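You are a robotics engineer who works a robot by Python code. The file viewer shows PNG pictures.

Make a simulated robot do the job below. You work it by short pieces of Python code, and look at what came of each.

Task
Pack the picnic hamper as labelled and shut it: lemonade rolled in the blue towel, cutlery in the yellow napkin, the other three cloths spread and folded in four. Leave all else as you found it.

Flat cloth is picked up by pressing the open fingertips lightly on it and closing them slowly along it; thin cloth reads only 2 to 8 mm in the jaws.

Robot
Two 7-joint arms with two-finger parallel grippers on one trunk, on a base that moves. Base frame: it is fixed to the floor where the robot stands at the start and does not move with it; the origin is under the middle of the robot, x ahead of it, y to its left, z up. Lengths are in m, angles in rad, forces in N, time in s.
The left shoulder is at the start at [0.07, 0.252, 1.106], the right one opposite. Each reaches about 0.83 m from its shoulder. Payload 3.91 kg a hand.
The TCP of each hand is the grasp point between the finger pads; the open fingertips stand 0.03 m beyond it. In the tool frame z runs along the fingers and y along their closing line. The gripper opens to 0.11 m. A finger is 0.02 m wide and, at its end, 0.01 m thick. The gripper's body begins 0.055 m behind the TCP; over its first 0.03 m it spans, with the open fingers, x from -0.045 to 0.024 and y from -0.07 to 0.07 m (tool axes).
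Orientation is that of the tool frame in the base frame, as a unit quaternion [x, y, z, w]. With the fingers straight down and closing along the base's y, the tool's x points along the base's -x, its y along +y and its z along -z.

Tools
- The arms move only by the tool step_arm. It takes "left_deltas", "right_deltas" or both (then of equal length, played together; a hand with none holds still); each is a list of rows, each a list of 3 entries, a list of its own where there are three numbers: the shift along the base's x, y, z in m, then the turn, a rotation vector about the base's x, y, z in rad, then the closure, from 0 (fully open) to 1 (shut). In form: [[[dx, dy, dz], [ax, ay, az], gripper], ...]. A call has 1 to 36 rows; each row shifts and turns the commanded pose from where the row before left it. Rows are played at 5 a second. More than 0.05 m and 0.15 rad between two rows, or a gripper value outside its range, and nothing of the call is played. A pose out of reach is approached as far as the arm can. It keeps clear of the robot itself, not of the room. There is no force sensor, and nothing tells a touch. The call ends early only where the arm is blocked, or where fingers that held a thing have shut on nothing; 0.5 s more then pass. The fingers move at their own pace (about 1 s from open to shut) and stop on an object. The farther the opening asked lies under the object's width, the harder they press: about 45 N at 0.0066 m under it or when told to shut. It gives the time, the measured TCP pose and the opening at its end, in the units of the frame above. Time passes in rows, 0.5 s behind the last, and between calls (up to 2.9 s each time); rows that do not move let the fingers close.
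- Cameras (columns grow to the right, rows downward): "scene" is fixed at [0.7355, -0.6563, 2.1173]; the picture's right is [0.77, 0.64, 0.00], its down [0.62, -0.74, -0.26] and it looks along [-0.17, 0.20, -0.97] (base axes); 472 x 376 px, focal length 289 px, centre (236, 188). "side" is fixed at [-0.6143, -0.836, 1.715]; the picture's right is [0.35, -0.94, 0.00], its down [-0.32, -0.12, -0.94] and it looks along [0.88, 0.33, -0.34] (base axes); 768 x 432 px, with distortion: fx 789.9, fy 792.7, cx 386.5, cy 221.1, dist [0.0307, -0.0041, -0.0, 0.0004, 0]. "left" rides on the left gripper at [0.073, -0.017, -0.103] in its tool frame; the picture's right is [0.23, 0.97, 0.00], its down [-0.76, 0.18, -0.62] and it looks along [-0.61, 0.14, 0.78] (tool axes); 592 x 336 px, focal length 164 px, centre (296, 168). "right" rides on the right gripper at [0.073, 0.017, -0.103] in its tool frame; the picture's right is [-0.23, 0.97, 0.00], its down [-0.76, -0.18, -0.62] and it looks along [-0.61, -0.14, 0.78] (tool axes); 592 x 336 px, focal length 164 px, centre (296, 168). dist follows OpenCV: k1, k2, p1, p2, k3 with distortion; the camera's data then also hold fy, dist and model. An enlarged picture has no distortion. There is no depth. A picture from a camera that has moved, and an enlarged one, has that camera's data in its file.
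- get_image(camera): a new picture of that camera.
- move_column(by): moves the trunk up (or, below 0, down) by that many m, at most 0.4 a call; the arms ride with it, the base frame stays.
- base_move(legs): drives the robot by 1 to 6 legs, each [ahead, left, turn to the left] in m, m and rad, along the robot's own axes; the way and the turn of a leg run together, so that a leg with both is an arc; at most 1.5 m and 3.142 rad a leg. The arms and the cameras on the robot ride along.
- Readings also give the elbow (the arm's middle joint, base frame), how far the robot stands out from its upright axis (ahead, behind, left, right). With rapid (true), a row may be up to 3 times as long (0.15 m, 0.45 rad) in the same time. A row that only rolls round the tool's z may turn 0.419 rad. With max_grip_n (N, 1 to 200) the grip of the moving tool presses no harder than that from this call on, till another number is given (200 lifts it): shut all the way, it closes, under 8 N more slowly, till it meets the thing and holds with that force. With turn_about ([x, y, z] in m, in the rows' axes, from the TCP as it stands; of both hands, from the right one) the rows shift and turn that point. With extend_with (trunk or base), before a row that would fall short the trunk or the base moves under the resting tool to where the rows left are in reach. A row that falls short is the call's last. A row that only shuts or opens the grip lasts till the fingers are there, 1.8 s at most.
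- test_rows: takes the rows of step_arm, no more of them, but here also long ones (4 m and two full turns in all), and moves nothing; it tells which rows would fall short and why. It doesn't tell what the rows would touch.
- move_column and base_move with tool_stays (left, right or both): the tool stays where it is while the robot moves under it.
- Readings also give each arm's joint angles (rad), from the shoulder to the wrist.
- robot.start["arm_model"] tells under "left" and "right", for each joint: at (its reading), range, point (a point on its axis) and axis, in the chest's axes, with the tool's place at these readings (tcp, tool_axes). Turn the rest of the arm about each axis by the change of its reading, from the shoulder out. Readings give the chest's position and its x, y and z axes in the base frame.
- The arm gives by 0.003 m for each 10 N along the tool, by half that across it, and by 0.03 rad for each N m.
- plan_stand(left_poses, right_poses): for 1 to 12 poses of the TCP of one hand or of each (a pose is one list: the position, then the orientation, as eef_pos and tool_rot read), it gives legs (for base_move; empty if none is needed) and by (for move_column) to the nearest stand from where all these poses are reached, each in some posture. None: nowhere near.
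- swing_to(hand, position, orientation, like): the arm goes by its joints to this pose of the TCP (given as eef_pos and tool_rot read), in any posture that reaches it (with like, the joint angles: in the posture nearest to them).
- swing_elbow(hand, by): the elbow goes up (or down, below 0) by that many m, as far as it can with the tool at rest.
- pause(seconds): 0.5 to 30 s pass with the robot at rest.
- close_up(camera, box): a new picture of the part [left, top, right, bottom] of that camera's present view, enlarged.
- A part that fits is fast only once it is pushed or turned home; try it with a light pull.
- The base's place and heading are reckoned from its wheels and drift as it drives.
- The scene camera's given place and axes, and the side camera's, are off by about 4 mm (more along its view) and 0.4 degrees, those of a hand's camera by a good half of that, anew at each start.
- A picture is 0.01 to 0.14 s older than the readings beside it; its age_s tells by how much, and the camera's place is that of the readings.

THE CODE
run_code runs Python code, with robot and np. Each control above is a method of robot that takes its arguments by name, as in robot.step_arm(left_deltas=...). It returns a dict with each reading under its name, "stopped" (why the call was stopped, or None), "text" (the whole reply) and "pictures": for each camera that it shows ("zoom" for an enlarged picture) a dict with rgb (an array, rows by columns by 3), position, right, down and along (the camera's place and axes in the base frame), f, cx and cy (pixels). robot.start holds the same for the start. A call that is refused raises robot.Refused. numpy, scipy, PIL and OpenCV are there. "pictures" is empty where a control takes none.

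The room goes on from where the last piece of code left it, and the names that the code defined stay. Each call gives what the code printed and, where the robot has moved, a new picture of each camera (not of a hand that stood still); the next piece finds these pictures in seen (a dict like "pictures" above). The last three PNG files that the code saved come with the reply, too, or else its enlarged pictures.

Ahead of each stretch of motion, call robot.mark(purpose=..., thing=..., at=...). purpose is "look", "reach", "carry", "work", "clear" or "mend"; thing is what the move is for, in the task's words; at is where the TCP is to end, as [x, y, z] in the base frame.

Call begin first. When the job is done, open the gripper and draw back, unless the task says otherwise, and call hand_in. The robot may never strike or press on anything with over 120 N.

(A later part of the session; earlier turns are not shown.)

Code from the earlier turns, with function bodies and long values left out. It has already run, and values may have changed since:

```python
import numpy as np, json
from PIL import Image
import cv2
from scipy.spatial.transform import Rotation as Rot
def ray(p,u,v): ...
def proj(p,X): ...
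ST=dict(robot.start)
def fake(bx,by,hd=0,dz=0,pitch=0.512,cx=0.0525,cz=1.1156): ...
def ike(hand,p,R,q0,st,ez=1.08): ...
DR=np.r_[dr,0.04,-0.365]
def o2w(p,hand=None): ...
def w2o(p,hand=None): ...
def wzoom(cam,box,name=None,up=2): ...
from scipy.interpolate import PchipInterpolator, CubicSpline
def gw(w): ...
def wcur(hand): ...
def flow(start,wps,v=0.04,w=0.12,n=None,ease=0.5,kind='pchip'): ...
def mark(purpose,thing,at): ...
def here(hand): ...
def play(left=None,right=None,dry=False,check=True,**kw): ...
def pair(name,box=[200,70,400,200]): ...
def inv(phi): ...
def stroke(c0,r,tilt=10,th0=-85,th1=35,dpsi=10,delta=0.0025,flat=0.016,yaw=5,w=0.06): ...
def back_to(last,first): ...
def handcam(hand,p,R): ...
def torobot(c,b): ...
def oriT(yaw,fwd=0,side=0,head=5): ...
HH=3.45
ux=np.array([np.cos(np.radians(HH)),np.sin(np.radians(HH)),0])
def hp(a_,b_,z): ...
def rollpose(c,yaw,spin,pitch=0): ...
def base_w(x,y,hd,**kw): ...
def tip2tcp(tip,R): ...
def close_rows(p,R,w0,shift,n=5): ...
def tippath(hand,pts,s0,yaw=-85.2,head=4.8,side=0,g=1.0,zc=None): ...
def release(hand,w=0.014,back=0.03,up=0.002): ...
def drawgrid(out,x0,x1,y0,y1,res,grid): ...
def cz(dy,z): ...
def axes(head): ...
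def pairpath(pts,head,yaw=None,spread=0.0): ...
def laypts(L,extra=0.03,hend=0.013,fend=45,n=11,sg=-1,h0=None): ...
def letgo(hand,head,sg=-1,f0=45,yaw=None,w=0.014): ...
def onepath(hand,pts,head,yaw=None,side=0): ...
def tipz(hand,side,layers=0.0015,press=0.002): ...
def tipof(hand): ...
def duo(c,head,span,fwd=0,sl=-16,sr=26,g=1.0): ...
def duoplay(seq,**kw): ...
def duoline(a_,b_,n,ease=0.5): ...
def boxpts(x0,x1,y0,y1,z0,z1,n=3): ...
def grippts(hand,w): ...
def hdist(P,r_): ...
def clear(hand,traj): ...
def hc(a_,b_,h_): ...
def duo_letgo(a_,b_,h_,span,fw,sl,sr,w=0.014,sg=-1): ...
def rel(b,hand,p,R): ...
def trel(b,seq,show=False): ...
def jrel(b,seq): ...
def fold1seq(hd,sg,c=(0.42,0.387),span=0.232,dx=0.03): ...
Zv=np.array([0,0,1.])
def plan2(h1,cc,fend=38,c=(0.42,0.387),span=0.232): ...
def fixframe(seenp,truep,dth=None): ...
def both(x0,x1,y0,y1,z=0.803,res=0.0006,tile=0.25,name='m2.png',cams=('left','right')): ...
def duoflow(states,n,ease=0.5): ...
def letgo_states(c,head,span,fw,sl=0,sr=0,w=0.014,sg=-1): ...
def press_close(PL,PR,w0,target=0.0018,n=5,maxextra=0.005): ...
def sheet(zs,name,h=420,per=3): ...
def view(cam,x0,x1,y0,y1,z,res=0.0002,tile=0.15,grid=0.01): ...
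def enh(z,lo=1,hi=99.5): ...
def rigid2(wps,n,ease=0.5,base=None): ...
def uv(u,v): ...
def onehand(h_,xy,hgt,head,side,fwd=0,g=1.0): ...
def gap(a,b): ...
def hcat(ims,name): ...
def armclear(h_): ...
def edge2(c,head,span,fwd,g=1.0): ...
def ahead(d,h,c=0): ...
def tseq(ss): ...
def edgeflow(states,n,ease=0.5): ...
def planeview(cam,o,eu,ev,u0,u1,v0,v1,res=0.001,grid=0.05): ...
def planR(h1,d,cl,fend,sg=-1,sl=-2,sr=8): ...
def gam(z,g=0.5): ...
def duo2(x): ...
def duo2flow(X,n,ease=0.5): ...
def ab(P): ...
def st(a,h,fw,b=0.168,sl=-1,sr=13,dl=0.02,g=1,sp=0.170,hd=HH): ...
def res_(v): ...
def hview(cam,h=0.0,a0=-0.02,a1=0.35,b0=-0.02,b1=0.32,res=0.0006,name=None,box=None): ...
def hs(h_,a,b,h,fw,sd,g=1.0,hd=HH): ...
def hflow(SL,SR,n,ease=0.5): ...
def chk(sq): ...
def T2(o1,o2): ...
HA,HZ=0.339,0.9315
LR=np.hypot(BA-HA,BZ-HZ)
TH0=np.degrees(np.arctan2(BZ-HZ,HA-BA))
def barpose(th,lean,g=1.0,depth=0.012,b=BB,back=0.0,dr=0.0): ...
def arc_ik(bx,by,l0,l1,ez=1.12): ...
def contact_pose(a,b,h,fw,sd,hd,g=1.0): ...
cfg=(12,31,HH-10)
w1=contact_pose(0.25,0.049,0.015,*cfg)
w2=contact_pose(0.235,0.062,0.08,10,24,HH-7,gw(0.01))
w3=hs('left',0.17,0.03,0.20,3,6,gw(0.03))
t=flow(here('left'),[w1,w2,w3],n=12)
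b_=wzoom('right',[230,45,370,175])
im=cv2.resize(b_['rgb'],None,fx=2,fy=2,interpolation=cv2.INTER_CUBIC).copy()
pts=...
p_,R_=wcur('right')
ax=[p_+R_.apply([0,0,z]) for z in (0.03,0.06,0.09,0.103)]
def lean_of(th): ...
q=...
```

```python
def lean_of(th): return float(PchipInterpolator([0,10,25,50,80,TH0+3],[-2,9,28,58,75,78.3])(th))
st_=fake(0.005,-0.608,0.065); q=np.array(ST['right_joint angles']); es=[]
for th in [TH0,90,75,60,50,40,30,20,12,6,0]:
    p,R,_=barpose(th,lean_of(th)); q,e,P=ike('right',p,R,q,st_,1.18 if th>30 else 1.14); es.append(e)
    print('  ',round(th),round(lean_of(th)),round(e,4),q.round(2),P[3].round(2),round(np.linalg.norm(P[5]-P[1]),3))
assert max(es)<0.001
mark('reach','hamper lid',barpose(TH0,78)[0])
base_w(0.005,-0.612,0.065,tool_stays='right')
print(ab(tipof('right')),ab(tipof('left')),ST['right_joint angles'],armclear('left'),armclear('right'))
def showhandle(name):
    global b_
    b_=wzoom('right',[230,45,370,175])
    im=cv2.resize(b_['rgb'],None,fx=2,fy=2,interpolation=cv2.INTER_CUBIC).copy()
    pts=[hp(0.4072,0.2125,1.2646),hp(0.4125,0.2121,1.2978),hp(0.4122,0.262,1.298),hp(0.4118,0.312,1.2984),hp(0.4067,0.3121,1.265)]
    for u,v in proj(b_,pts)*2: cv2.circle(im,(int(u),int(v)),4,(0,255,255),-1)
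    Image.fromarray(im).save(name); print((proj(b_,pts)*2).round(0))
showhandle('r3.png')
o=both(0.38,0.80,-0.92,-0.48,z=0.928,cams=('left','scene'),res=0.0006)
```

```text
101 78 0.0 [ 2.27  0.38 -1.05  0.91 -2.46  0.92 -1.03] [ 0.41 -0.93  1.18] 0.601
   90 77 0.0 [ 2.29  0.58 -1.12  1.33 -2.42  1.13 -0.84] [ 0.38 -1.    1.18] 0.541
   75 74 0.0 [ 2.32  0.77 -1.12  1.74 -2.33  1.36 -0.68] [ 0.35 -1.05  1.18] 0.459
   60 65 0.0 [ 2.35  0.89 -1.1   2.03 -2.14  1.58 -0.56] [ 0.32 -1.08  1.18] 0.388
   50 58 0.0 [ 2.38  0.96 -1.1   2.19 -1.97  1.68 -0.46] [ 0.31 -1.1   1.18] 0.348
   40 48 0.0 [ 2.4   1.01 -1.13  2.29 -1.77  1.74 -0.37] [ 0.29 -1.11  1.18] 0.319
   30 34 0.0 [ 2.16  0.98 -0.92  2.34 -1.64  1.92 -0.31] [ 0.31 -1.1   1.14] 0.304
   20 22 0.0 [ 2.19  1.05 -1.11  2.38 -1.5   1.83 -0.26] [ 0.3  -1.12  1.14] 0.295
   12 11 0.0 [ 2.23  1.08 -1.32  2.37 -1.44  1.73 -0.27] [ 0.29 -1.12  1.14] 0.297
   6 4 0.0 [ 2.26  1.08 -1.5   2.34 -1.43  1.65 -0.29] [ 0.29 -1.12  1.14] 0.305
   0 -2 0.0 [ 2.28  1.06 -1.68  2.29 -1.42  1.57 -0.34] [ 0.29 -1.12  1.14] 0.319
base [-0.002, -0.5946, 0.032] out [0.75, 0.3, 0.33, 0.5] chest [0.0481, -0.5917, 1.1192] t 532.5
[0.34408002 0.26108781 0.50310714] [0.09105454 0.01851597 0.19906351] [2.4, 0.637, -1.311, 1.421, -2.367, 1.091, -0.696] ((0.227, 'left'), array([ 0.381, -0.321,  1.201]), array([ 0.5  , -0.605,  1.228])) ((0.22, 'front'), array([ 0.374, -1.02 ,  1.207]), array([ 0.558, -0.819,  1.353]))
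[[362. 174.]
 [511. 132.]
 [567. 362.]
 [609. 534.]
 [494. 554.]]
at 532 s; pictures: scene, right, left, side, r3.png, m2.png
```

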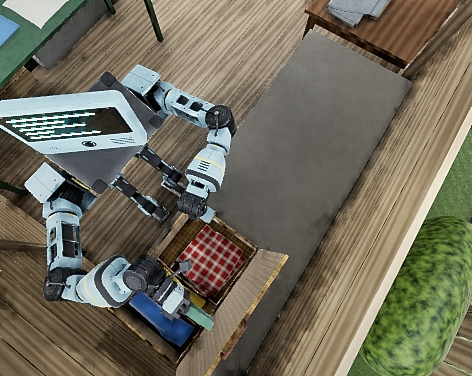

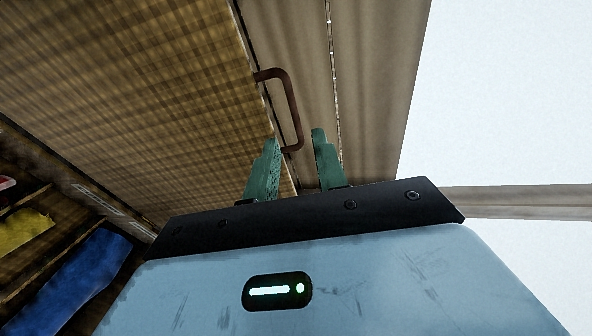

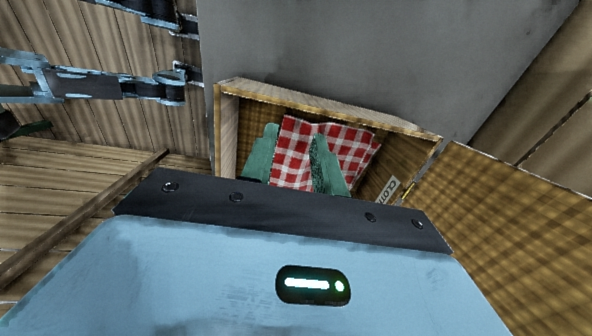

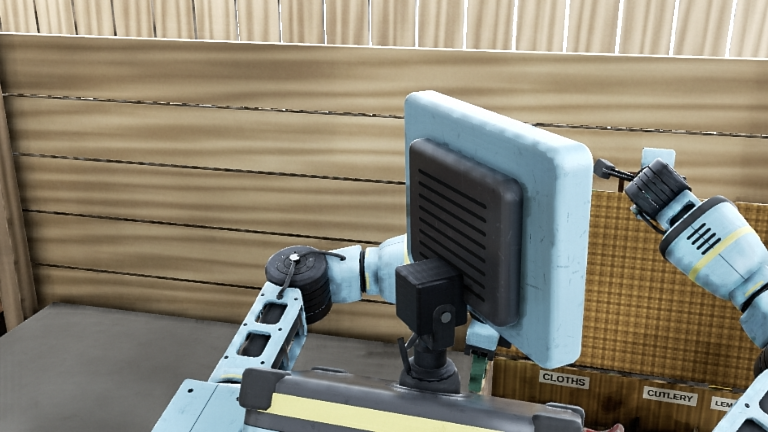

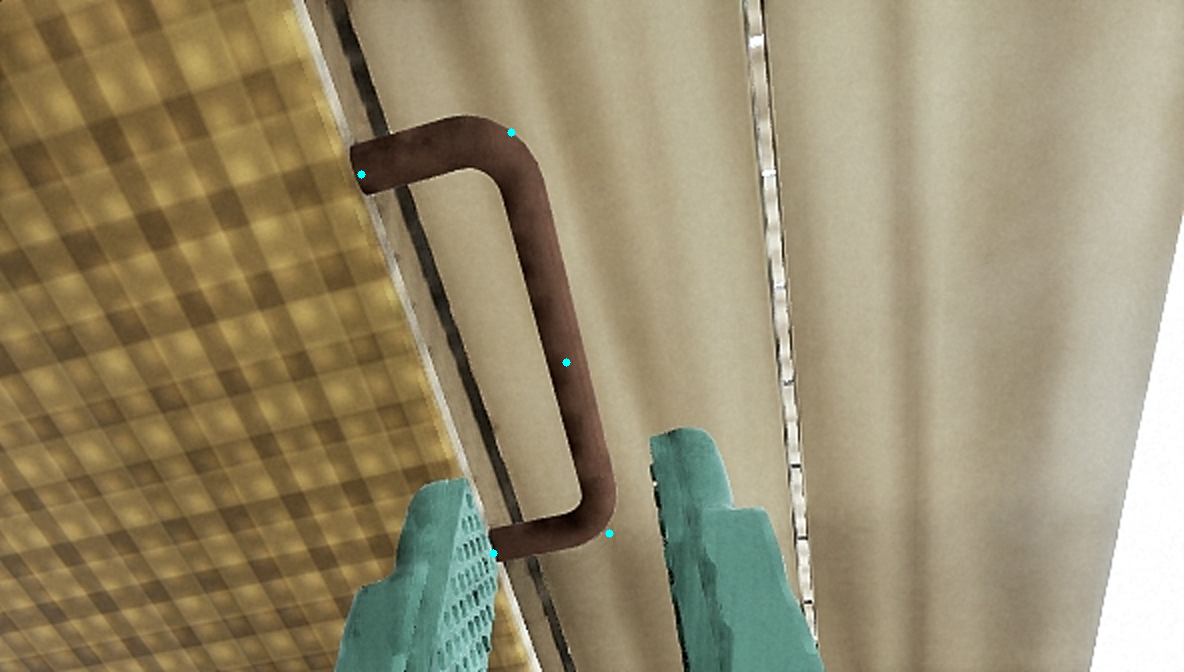

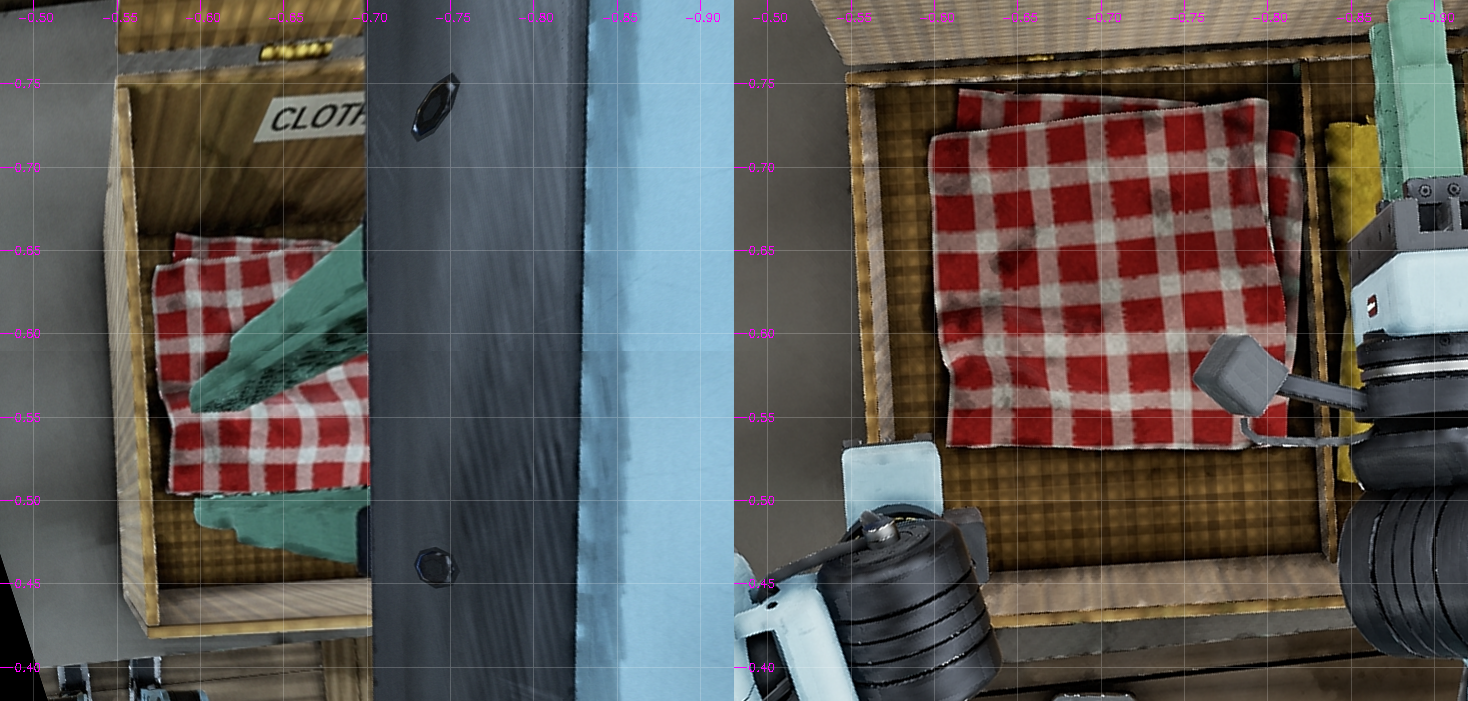

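```python
DEP=0.018
gp=barpose(TH0,78,gw(0.024),depth=DEP)
tr=flow(here('right'),[gp],n=10,ease=0.8)
restL=hs('left',0.07,-0.20,0.21,3,0,0.0)
tl=flow(here('left'),[restL],n=10)
print(min(gap(a,b)[0] for a,b in zip(tl,tr)),clear('left',tl),clear('right',tr))
mark('reach','hamper lid',gp[0])
play(left=tl,right=tr)
r4=wzoom('right',[230,70,370,200],'r1.png')
d_=wzoom('side',[600,140,720,225],'d1.png',2)
arc=[barpose(th,lean_of(th),1.0,DEP) for th in np.linspace(TH0,1.2,36)]
play(right=arc,dry=True)
```

```text
0.141 ((0.109, 'left'), 0) ((0.017, 'lid'), 9)
t=534.9 left W [ 0.4746 -0.3634  1.0506] err mm [-0.8  0.2  0.7] 0.003 w 0.11 q [2.35, 0.82, -1.52, 1.9, 1.78, -1.73, -0.48] el [0.29, -0.11, 1.18] cz 1.119
t=534.9 right W [ 0.8339 -0.8041  1.3004] err mm [-0.8  0.7 -0.1] 0.005 w 0.0245 q [2.36, 0.43, -1.32, 0.97, -2.34, 0.86, -0.87] el [0.38, -0.95, 1.2] cz 1.119
36 rows: every row is in reach
at 535 s; pictures: scene, right, left, side, r1.png, d1.png
```

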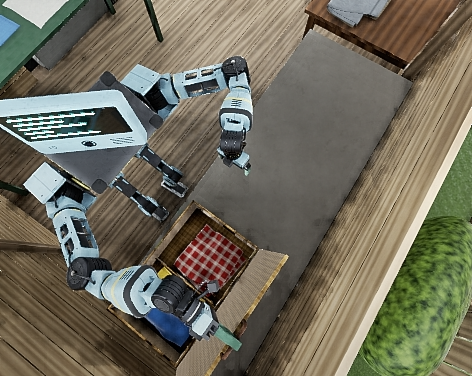

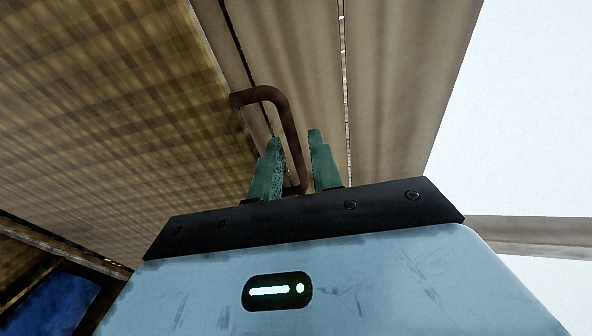

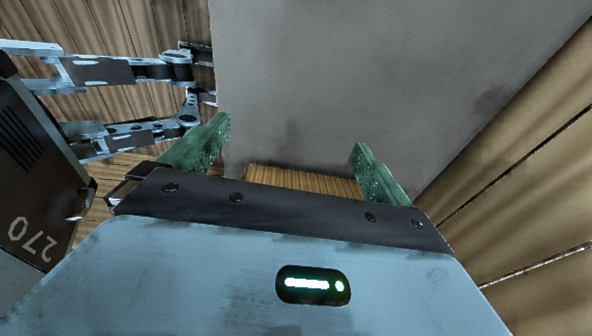

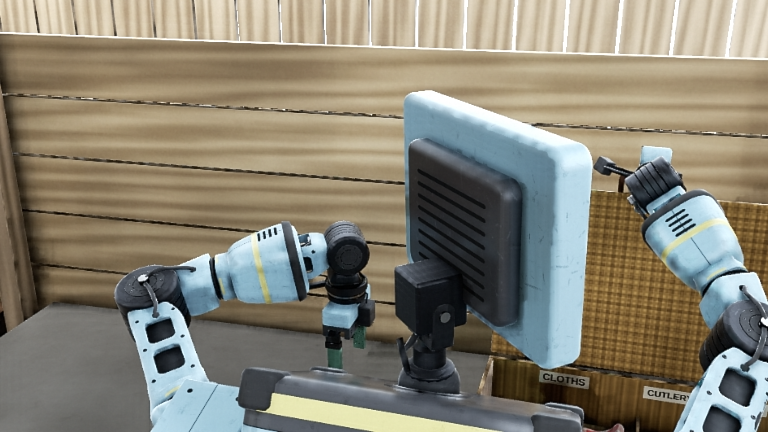

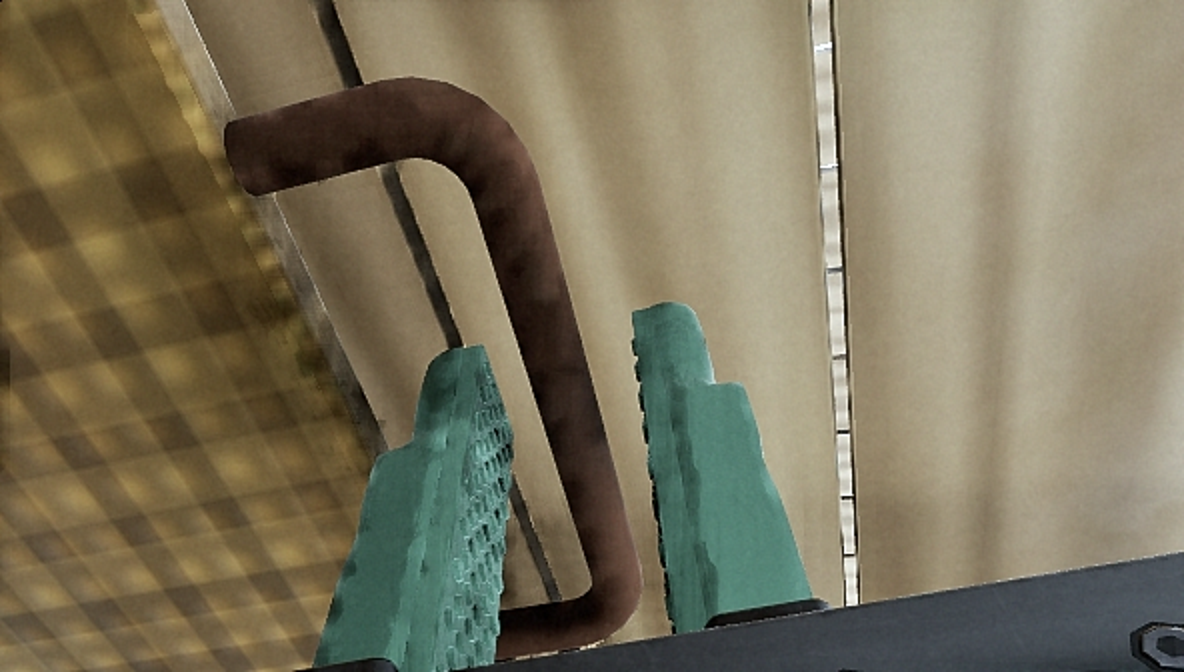

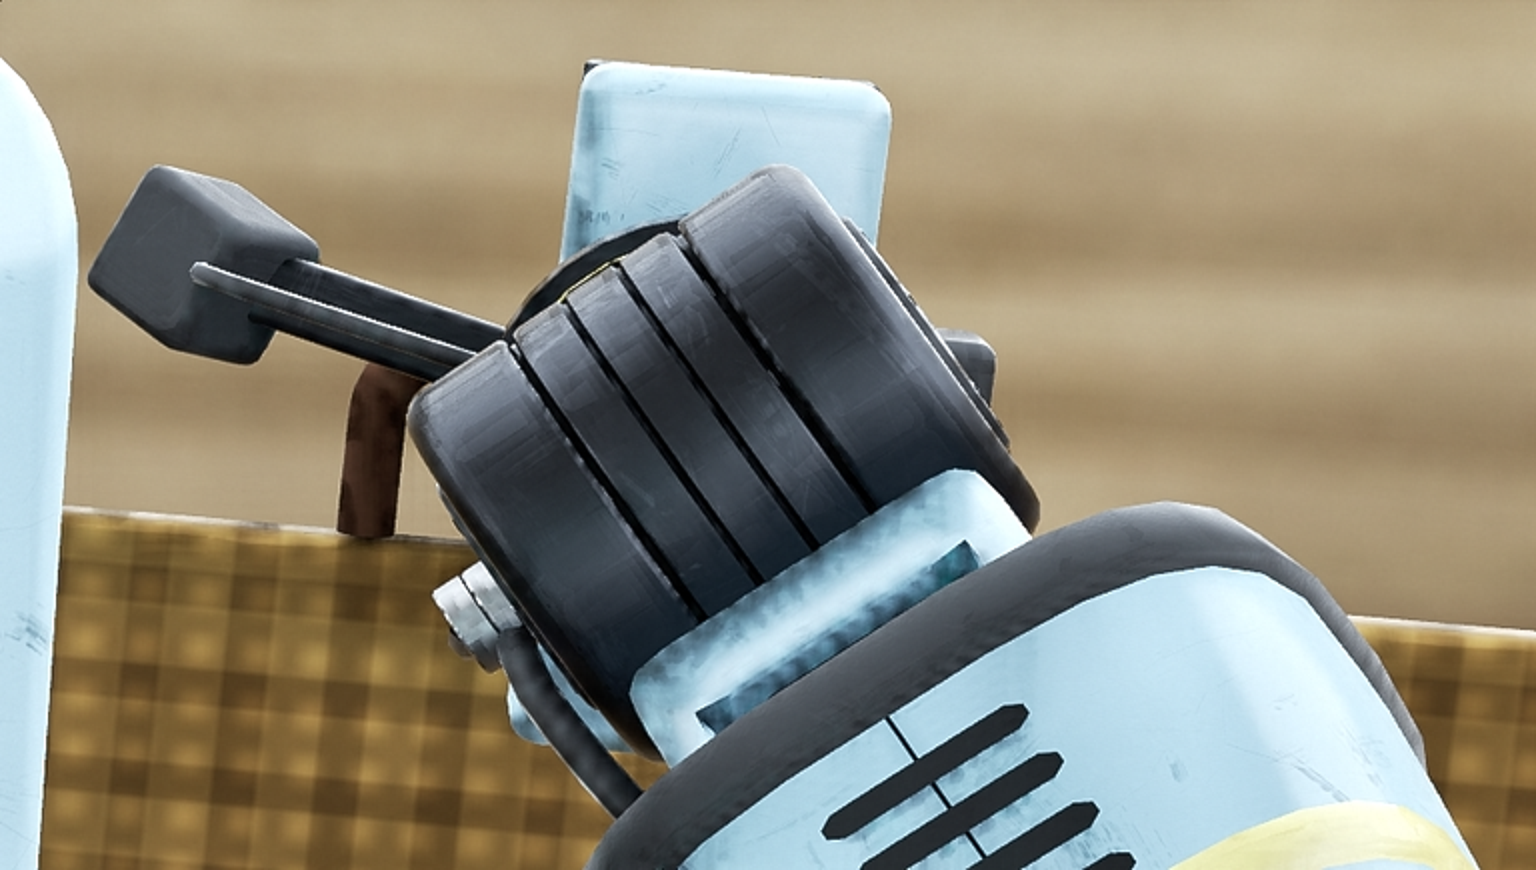

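```python
p_,R_=wcur('right')
print((proj(r4,[hp(0.4072,0.2125,1.2646),hp(0.4125,0.2121,1.2978),hp(0.4122,0.262,1.298),hp(0.4118,0.312,1.2984)])*2).round(0))
# leg centre lines as seen: left leg mid (330,135), right leg mid (550,625)
for nm,(u,v),yb in(('L',(330,134),0.05),('R',(550,626),-0.05)):
    o,d=ray(r4,u/2,v/2); o=R_.inv().apply(o-p_); d=R_.inv().apply(d); print(nm,(o+d*(yb-o[0])/d[0]).round(4))
mark('work','hamper lid',barpose(0,lean_of(0),1,DEP)[0])
play(right=[(gp[0],gp[1],1.0)]*3,max_grip_n=15)
assert 0.005<ST['right_gripper_width']<0.013
u=np.arange(1,12)/11; u=0.5*u+0.5*u*u*(3-2*u)
arc1=[barpose(th,lean_of(th),1.0,DEP) for th in TH0+(64-TH0)*u]
play(right=arc1)
r5=wzoom('right',[230,70,370,200],'r1.png')
s_=wzoom('scene',[90,190,300,376],'s1.png')
```

```text
[[243. 167.]
 [479. 107.]
 [569. 428.]
 [627. 634.]]
L [ 0.05   -0.0205  0.016 ]
R [-0.05   -0.0155  0.0173]
t=536.6 right W [ 0.8339 -0.8045  1.2996] err mm [-0.8  0.3 -0.9] 0.003 w 0.0095 q [2.36, 0.44, -1.32, 0.97, -2.34, 0.86, -0.87] el [0.38, -0.95, 1.2] cz 1.1189
t=539.3 right W [ 0.5975 -0.8189  1.2728] err mm [-1.2  0.1  0.9] 0.005 w 0.0097 q [2.43, 0.88, -1.24, 2.0, -2.18, 1.48, -0.51] el [0.29, -1.08, 1.2] cz 1.1184
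at 539 s; pictures: scene, right, side, r1.png, s1.png
```

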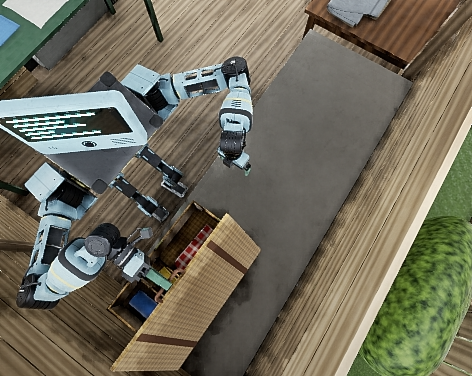

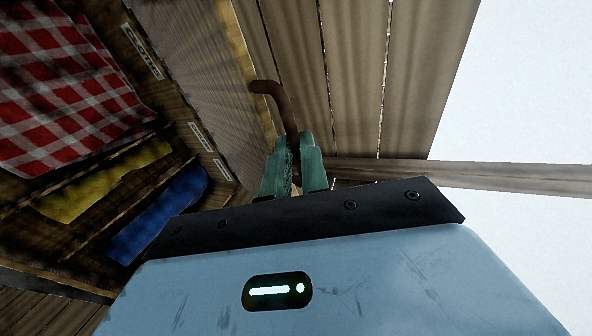

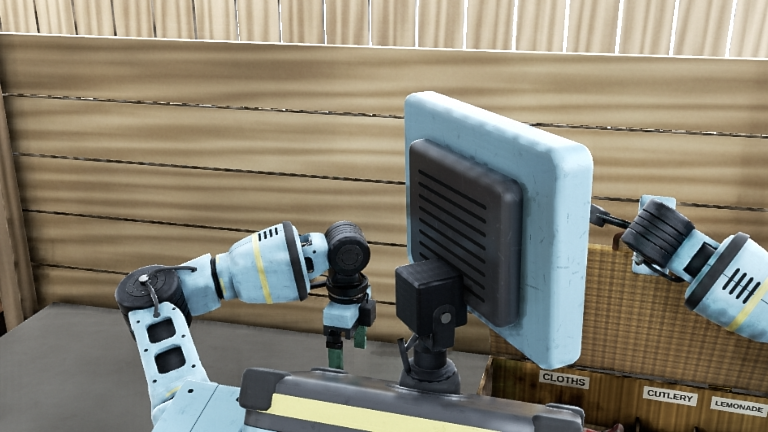

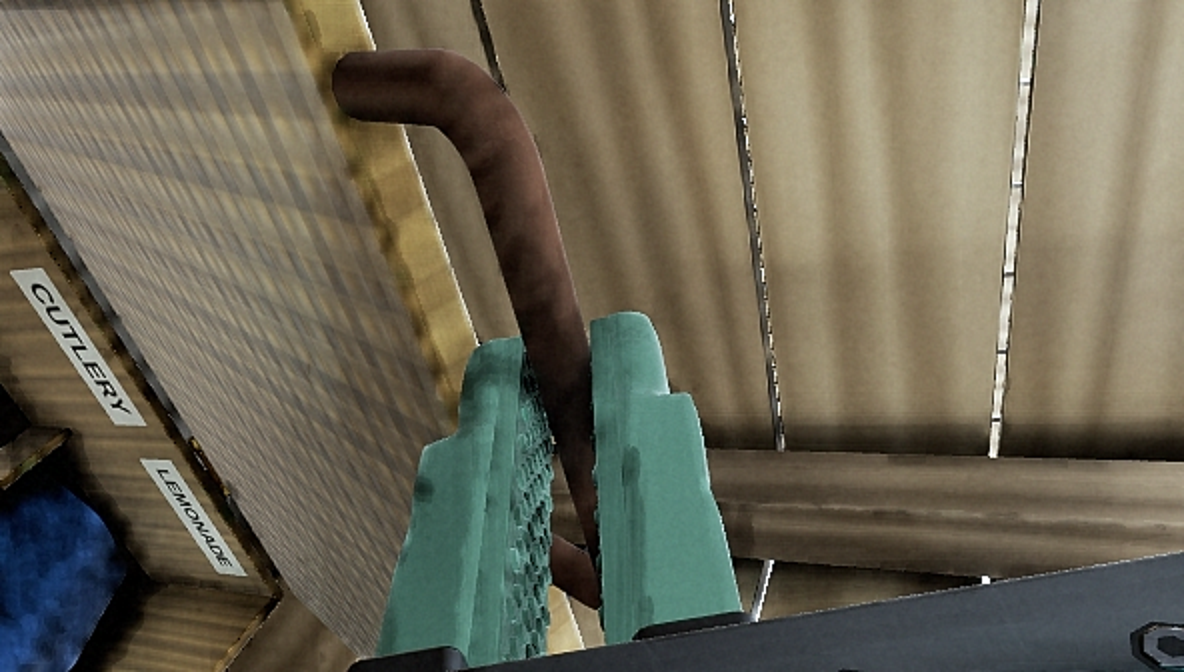

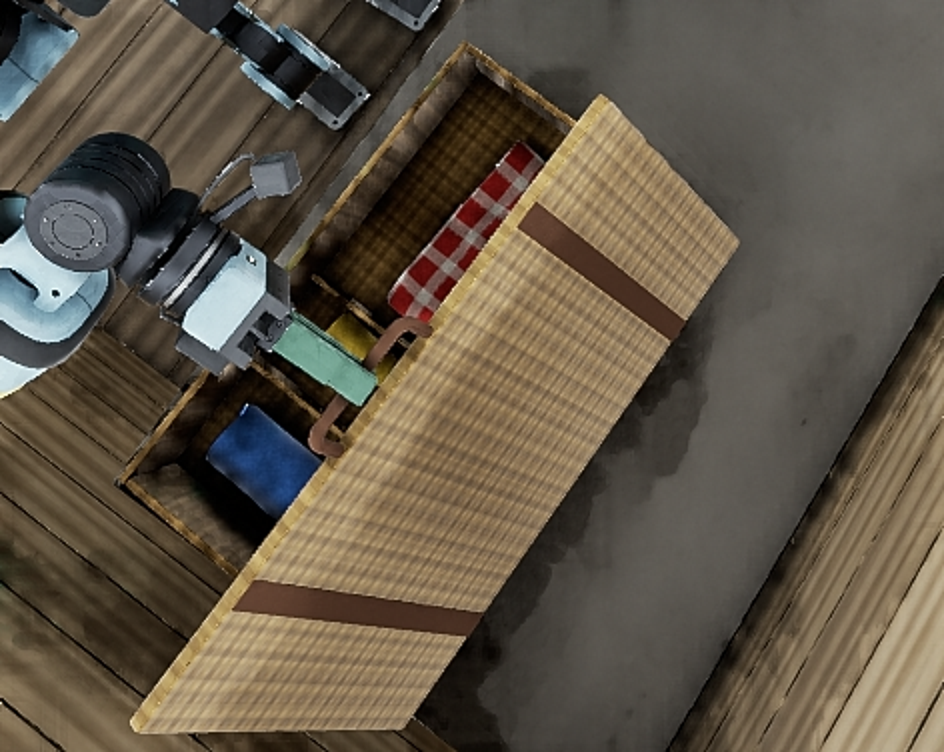

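```python
def barseat(z,uv):
    p_,R_=wcur('right'); o,d=ray(z,uv[0]/2,uv[1]/2); o=R_.inv().apply(o-p_); d=R_.inv().apply(d); return (o+d*(0.05-o[0])/d[0]).round(4)
print(barseat(r5,(475,90)))
u=np.arange(1,16)/15; u=0.6*u+0.4*u*u*(3-2*u)
arc2=[barpose(th,lean_of(th),1.0,DEP+0.003*min(1,k/6)) for k,th in enumerate(64+(20-64)*u)]
play(right=arc2)
r6=wzoom('right',[230,70,370,200],'r1.png')
s_=wzoom('scene',[90,190,300,376],'s1.png')
```

```text
[ 0.05   -0.0008  0.0206]
t=542.8 right W [ 0.4183 -0.8298  1.0685] err mm [-1.2 -0.1  0.9] 0.011 w 0.0099 q [2.31, 1.06, -1.29, 2.43, -1.51, 1.74, -0.21] el [0.26, -1.11, 1.16] cz 1.1189
at 543 s; pictures: scene, right, side, r1.png, s1.png
```

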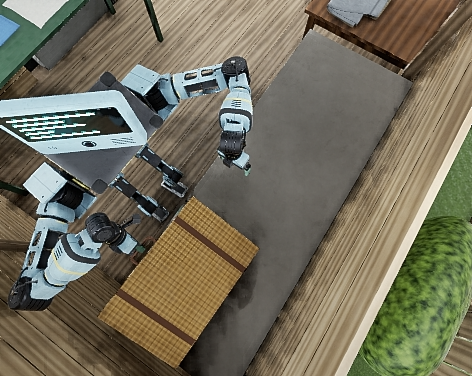

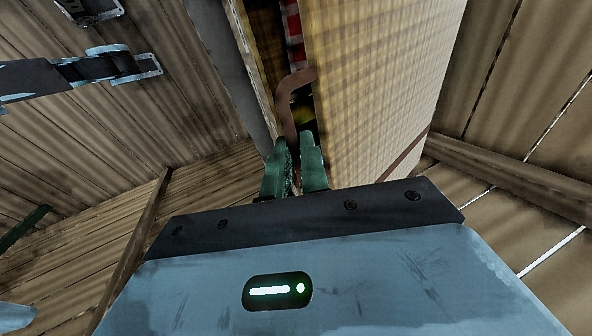

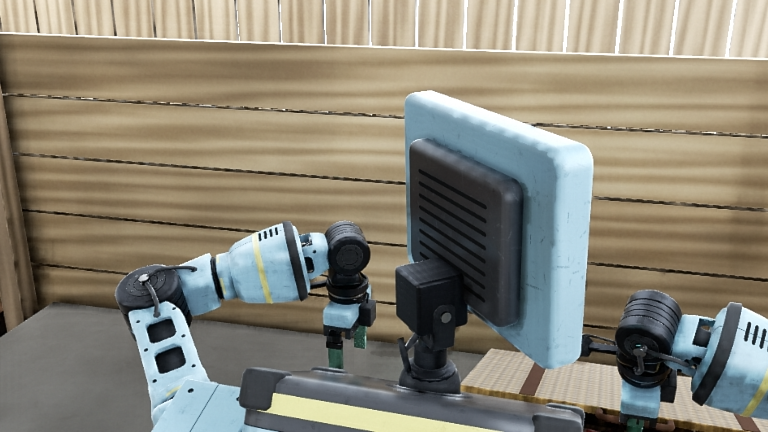

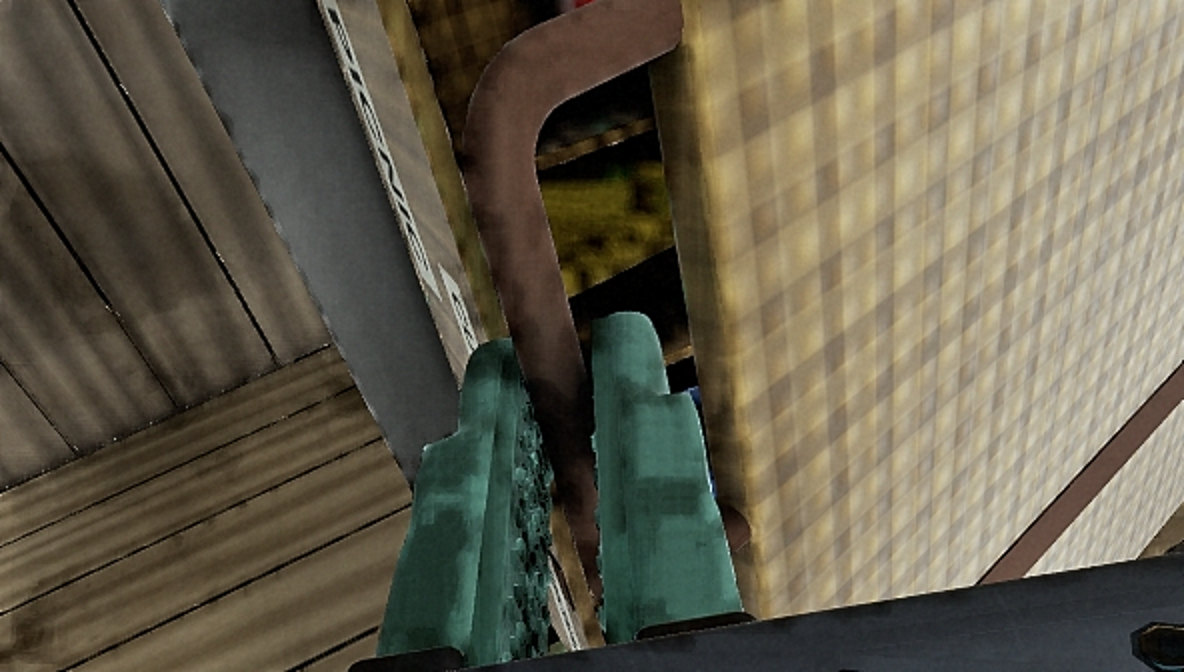

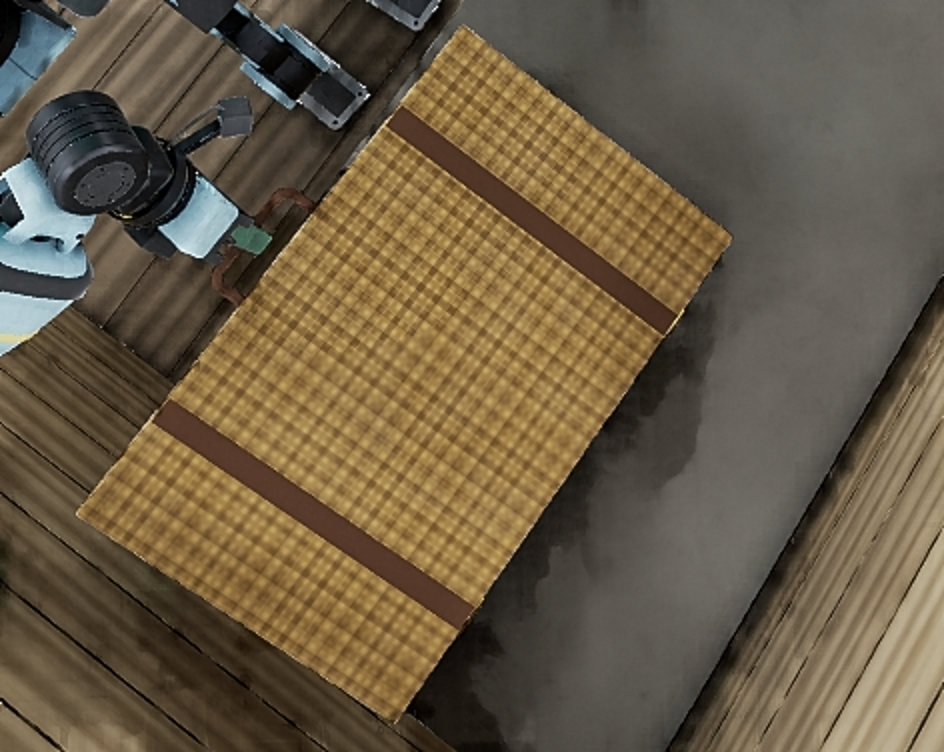

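```python
se=barseat(r6,(483,92)); print(se)
p_,R_=wcur('right'); Bw=p_+R_.apply([0,0,se[2]]); q=ab(Bw); print(q,Bw[2],'radius',np.hypot(HA-q[0],Bw[2]-HZ),'th',np.degrees(np.arctan2(Bw[2]-HZ,HA-q[0])),LR)
Image.fromarray(np.hstack([hview('right',0.928-0.81,a0=-0.08,a1=0.06,b0=0.0,b1=0.3,res=0.0003)])).save('h1.png')
```

```text
[0.05   0.0002 0.0164]
[-0.01056861  0.2621649   0.24332276] 1.0533227606775888 radius 0.37018778423854676 th 19.213168426988656 0.37373853159662307
at 543 s; pictures: h1.png
```

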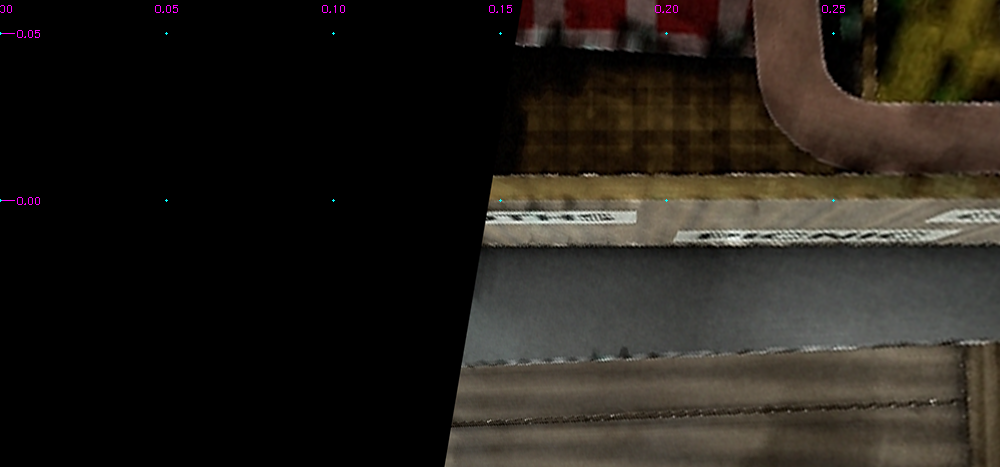

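```python
u=np.arange(1,12)/11; u=1-(1-u)**1.7
ths=19.2+(0.8-19.2)*u
arc3=[barpose(th,lean_of(th*20/19.2),1.0,0.0136,dr=-0.0035) for th in ths]
print(np.linalg.norm(barpose(19.2,lean_of(20),1.0,0.0136,dr=-0.0035)[0]-here('right')[0]),clear('right',arc3[-1:]))
play(right=arc3)
r7=wzoom('right',[230,60,370,190],'r1.png')
l7=wzoom('left',[220,110,400,210],'l1.png')
s_=wzoom('scene',[90,190,300,376],'s1.png')
```

```text
0.00142659943416728 ((0.031, 'front'), 0)
t=545.2 right W [ 0.4032 -0.8308  0.9556] err mm [-1.  -0.1  2.6] 0.009 w 0.0099 q [2.07, 1.04, -1.45, 2.33, -1.48, 1.66, -0.28] el [0.27, -1.11, 1.11] cz 1.1195
at 545 s; pictures: scene, right, side, r1.png, l1.png, s1.png
```

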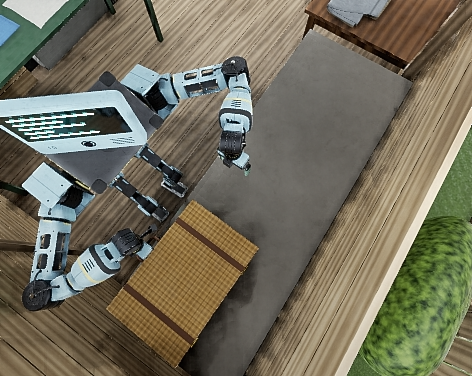

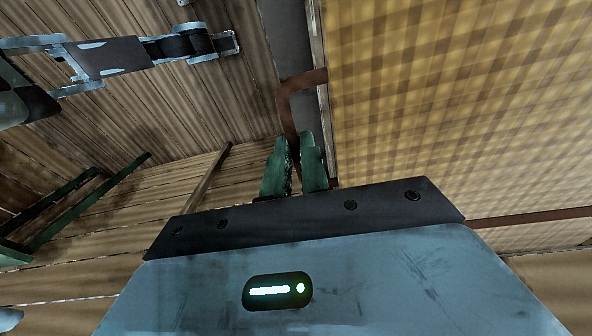

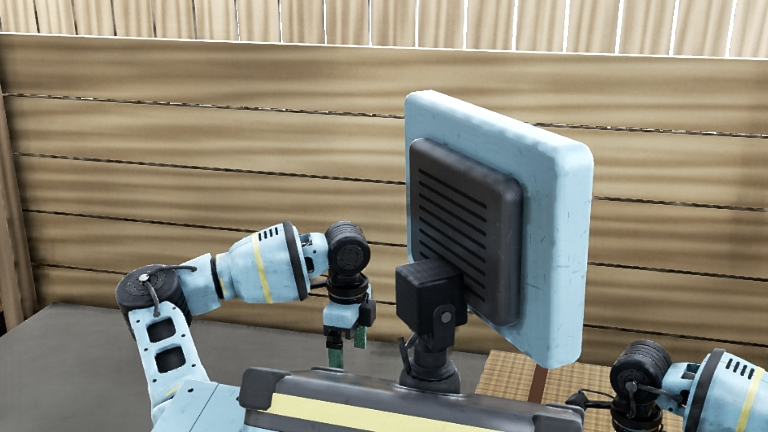

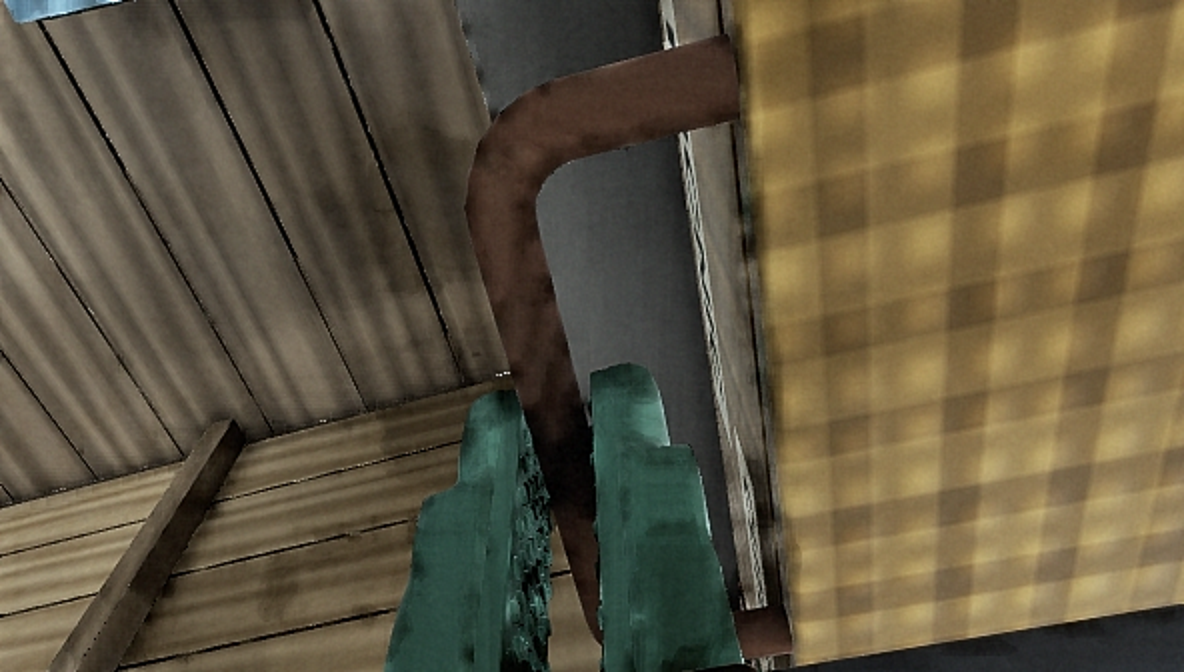

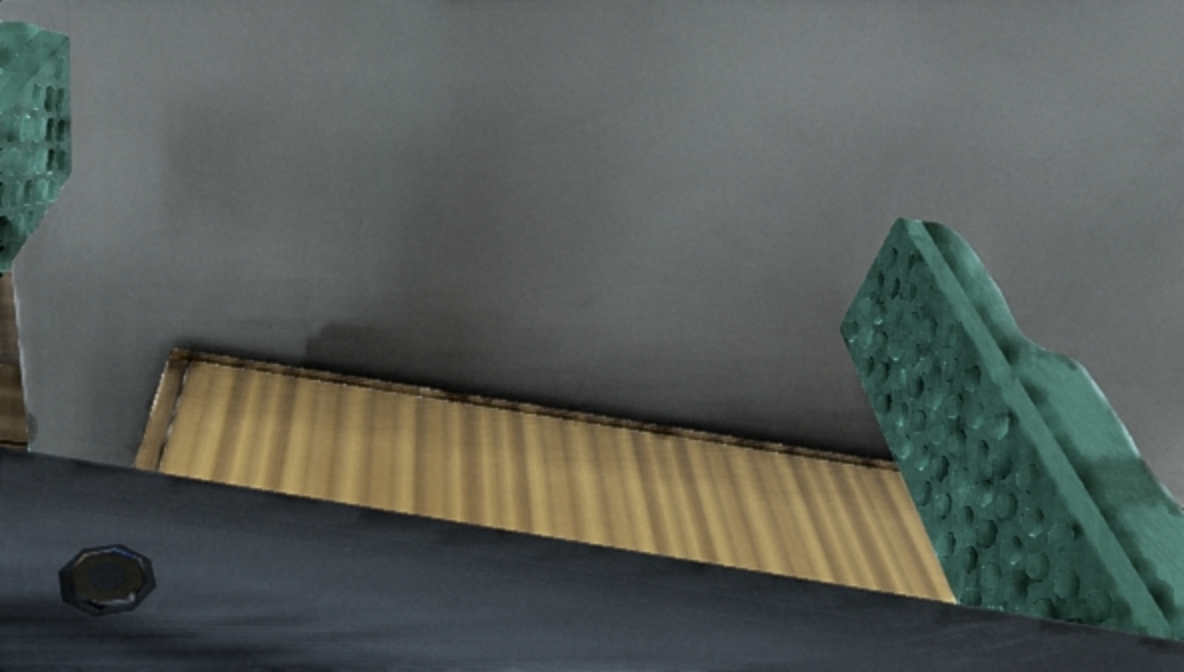

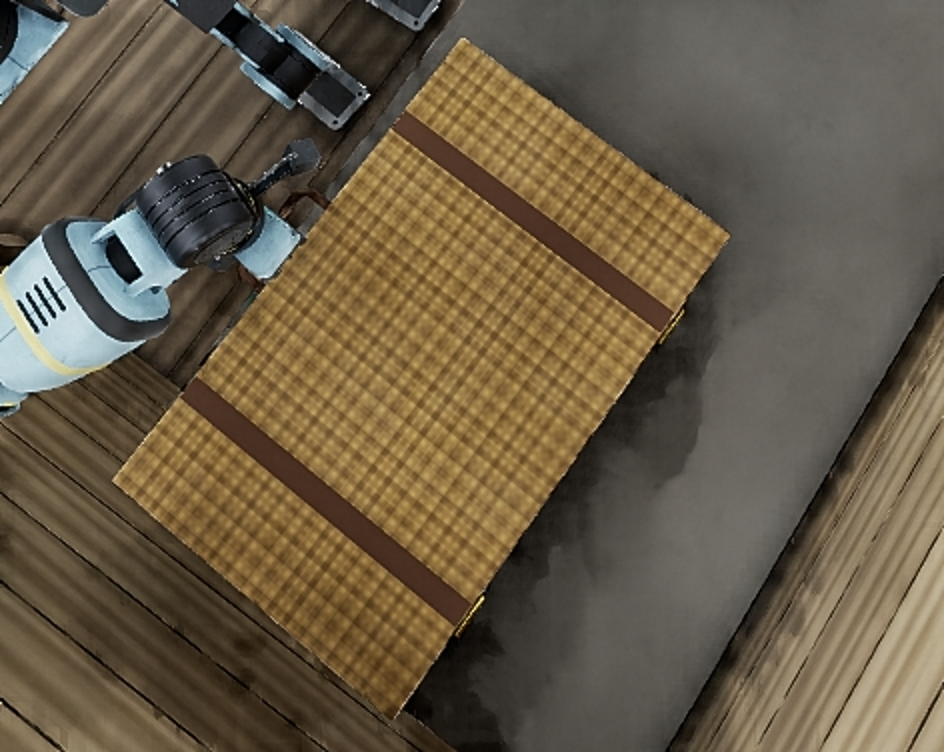

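```python
z0_=wcur('right')[0][2]; P_=here('right')
play(right=[(P_[0]-Zv*0.002,P_[1],1.0)])
print('moved',wcur('right')[0][2]-z0_)
r8=wzoom('right',[230,60,370,190],'r2.png'); print(barseat(r7,(483,140)))
```

```text
t=545.7 right W [ 0.4033 -0.8308  0.9556] err mm [-0.9 -0.1  4.6] 0.008 w 0.0099 q [2.07, 1.04, -1.45, 2.33, -1.48, 1.66, -0.28] el [0.27, -1.11, 1.11] cz 1.1196
moved 0.0
[ 0.05   -0.0005  0.0185]
at 546 s; pictures: scene, side, r2.png
```

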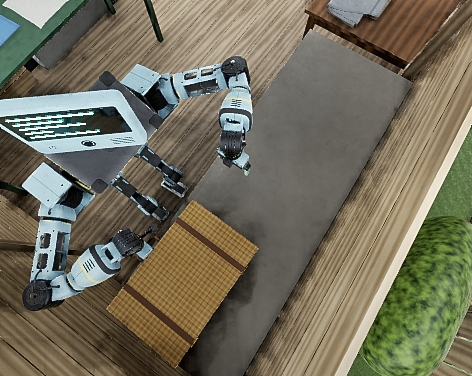

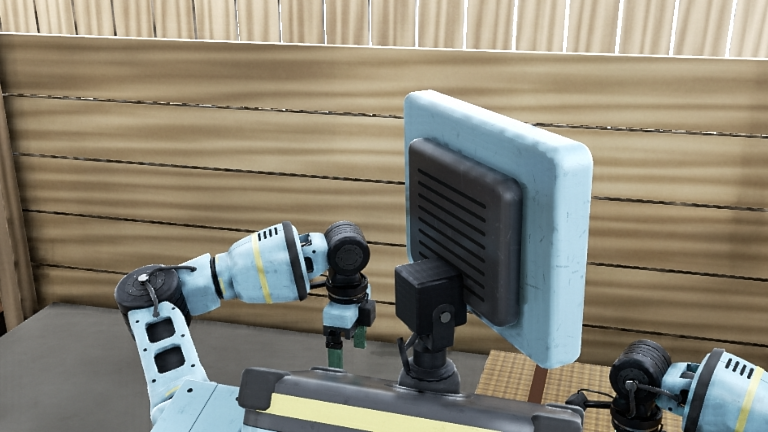

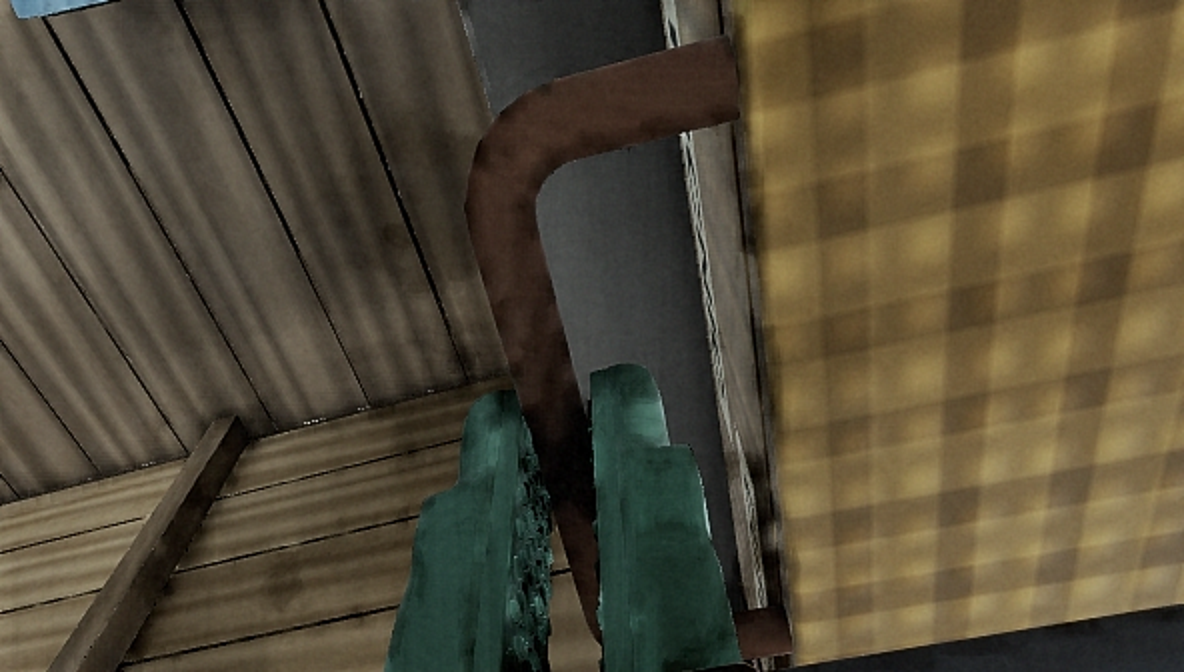

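```python
P_=here('right'); p0=P_[0]+Zv*0.004
up_=(p0+Zv*0.14-ux*0.0,oriT(HH-90,4,0,HH),0.0)
t=[(p0,P_[1],gw(0.022))]*2+flow((p0,P_[1],gw(0.022)),[(p0+Zv*0.035,P_[1],gw(0.022)),up_],n=9)+[up_]
mark('clear','hamper lid',up_[0]); print(clear('right',t))
play(right=t)
r9=wzoom('right',[200,0,440,190],'r1.png')
d_=wzoom('side',[440,320,768,432],'d1.png',2)
s_=wzoom('scene',[90,190,300,376],'s1.png')
print(ST['left_gripper_width'],ST['right_gripper_width'])
```

```text
((0.027, 'front'), 0)
t=548.3 right W [ 0.4029 -0.8303  1.0951] err mm [-1.2  0.4  0.1] 0.003 w 0.11 q [2.34, 0.98, -1.26, 2.22, -1.18, 1.87, -0.25] el [0.28, -1.1, 1.17] cz 1.1198
0.11 0.11
at 548 s; pictures: scene, right, side, r1.png, d1.png, s1.png
```

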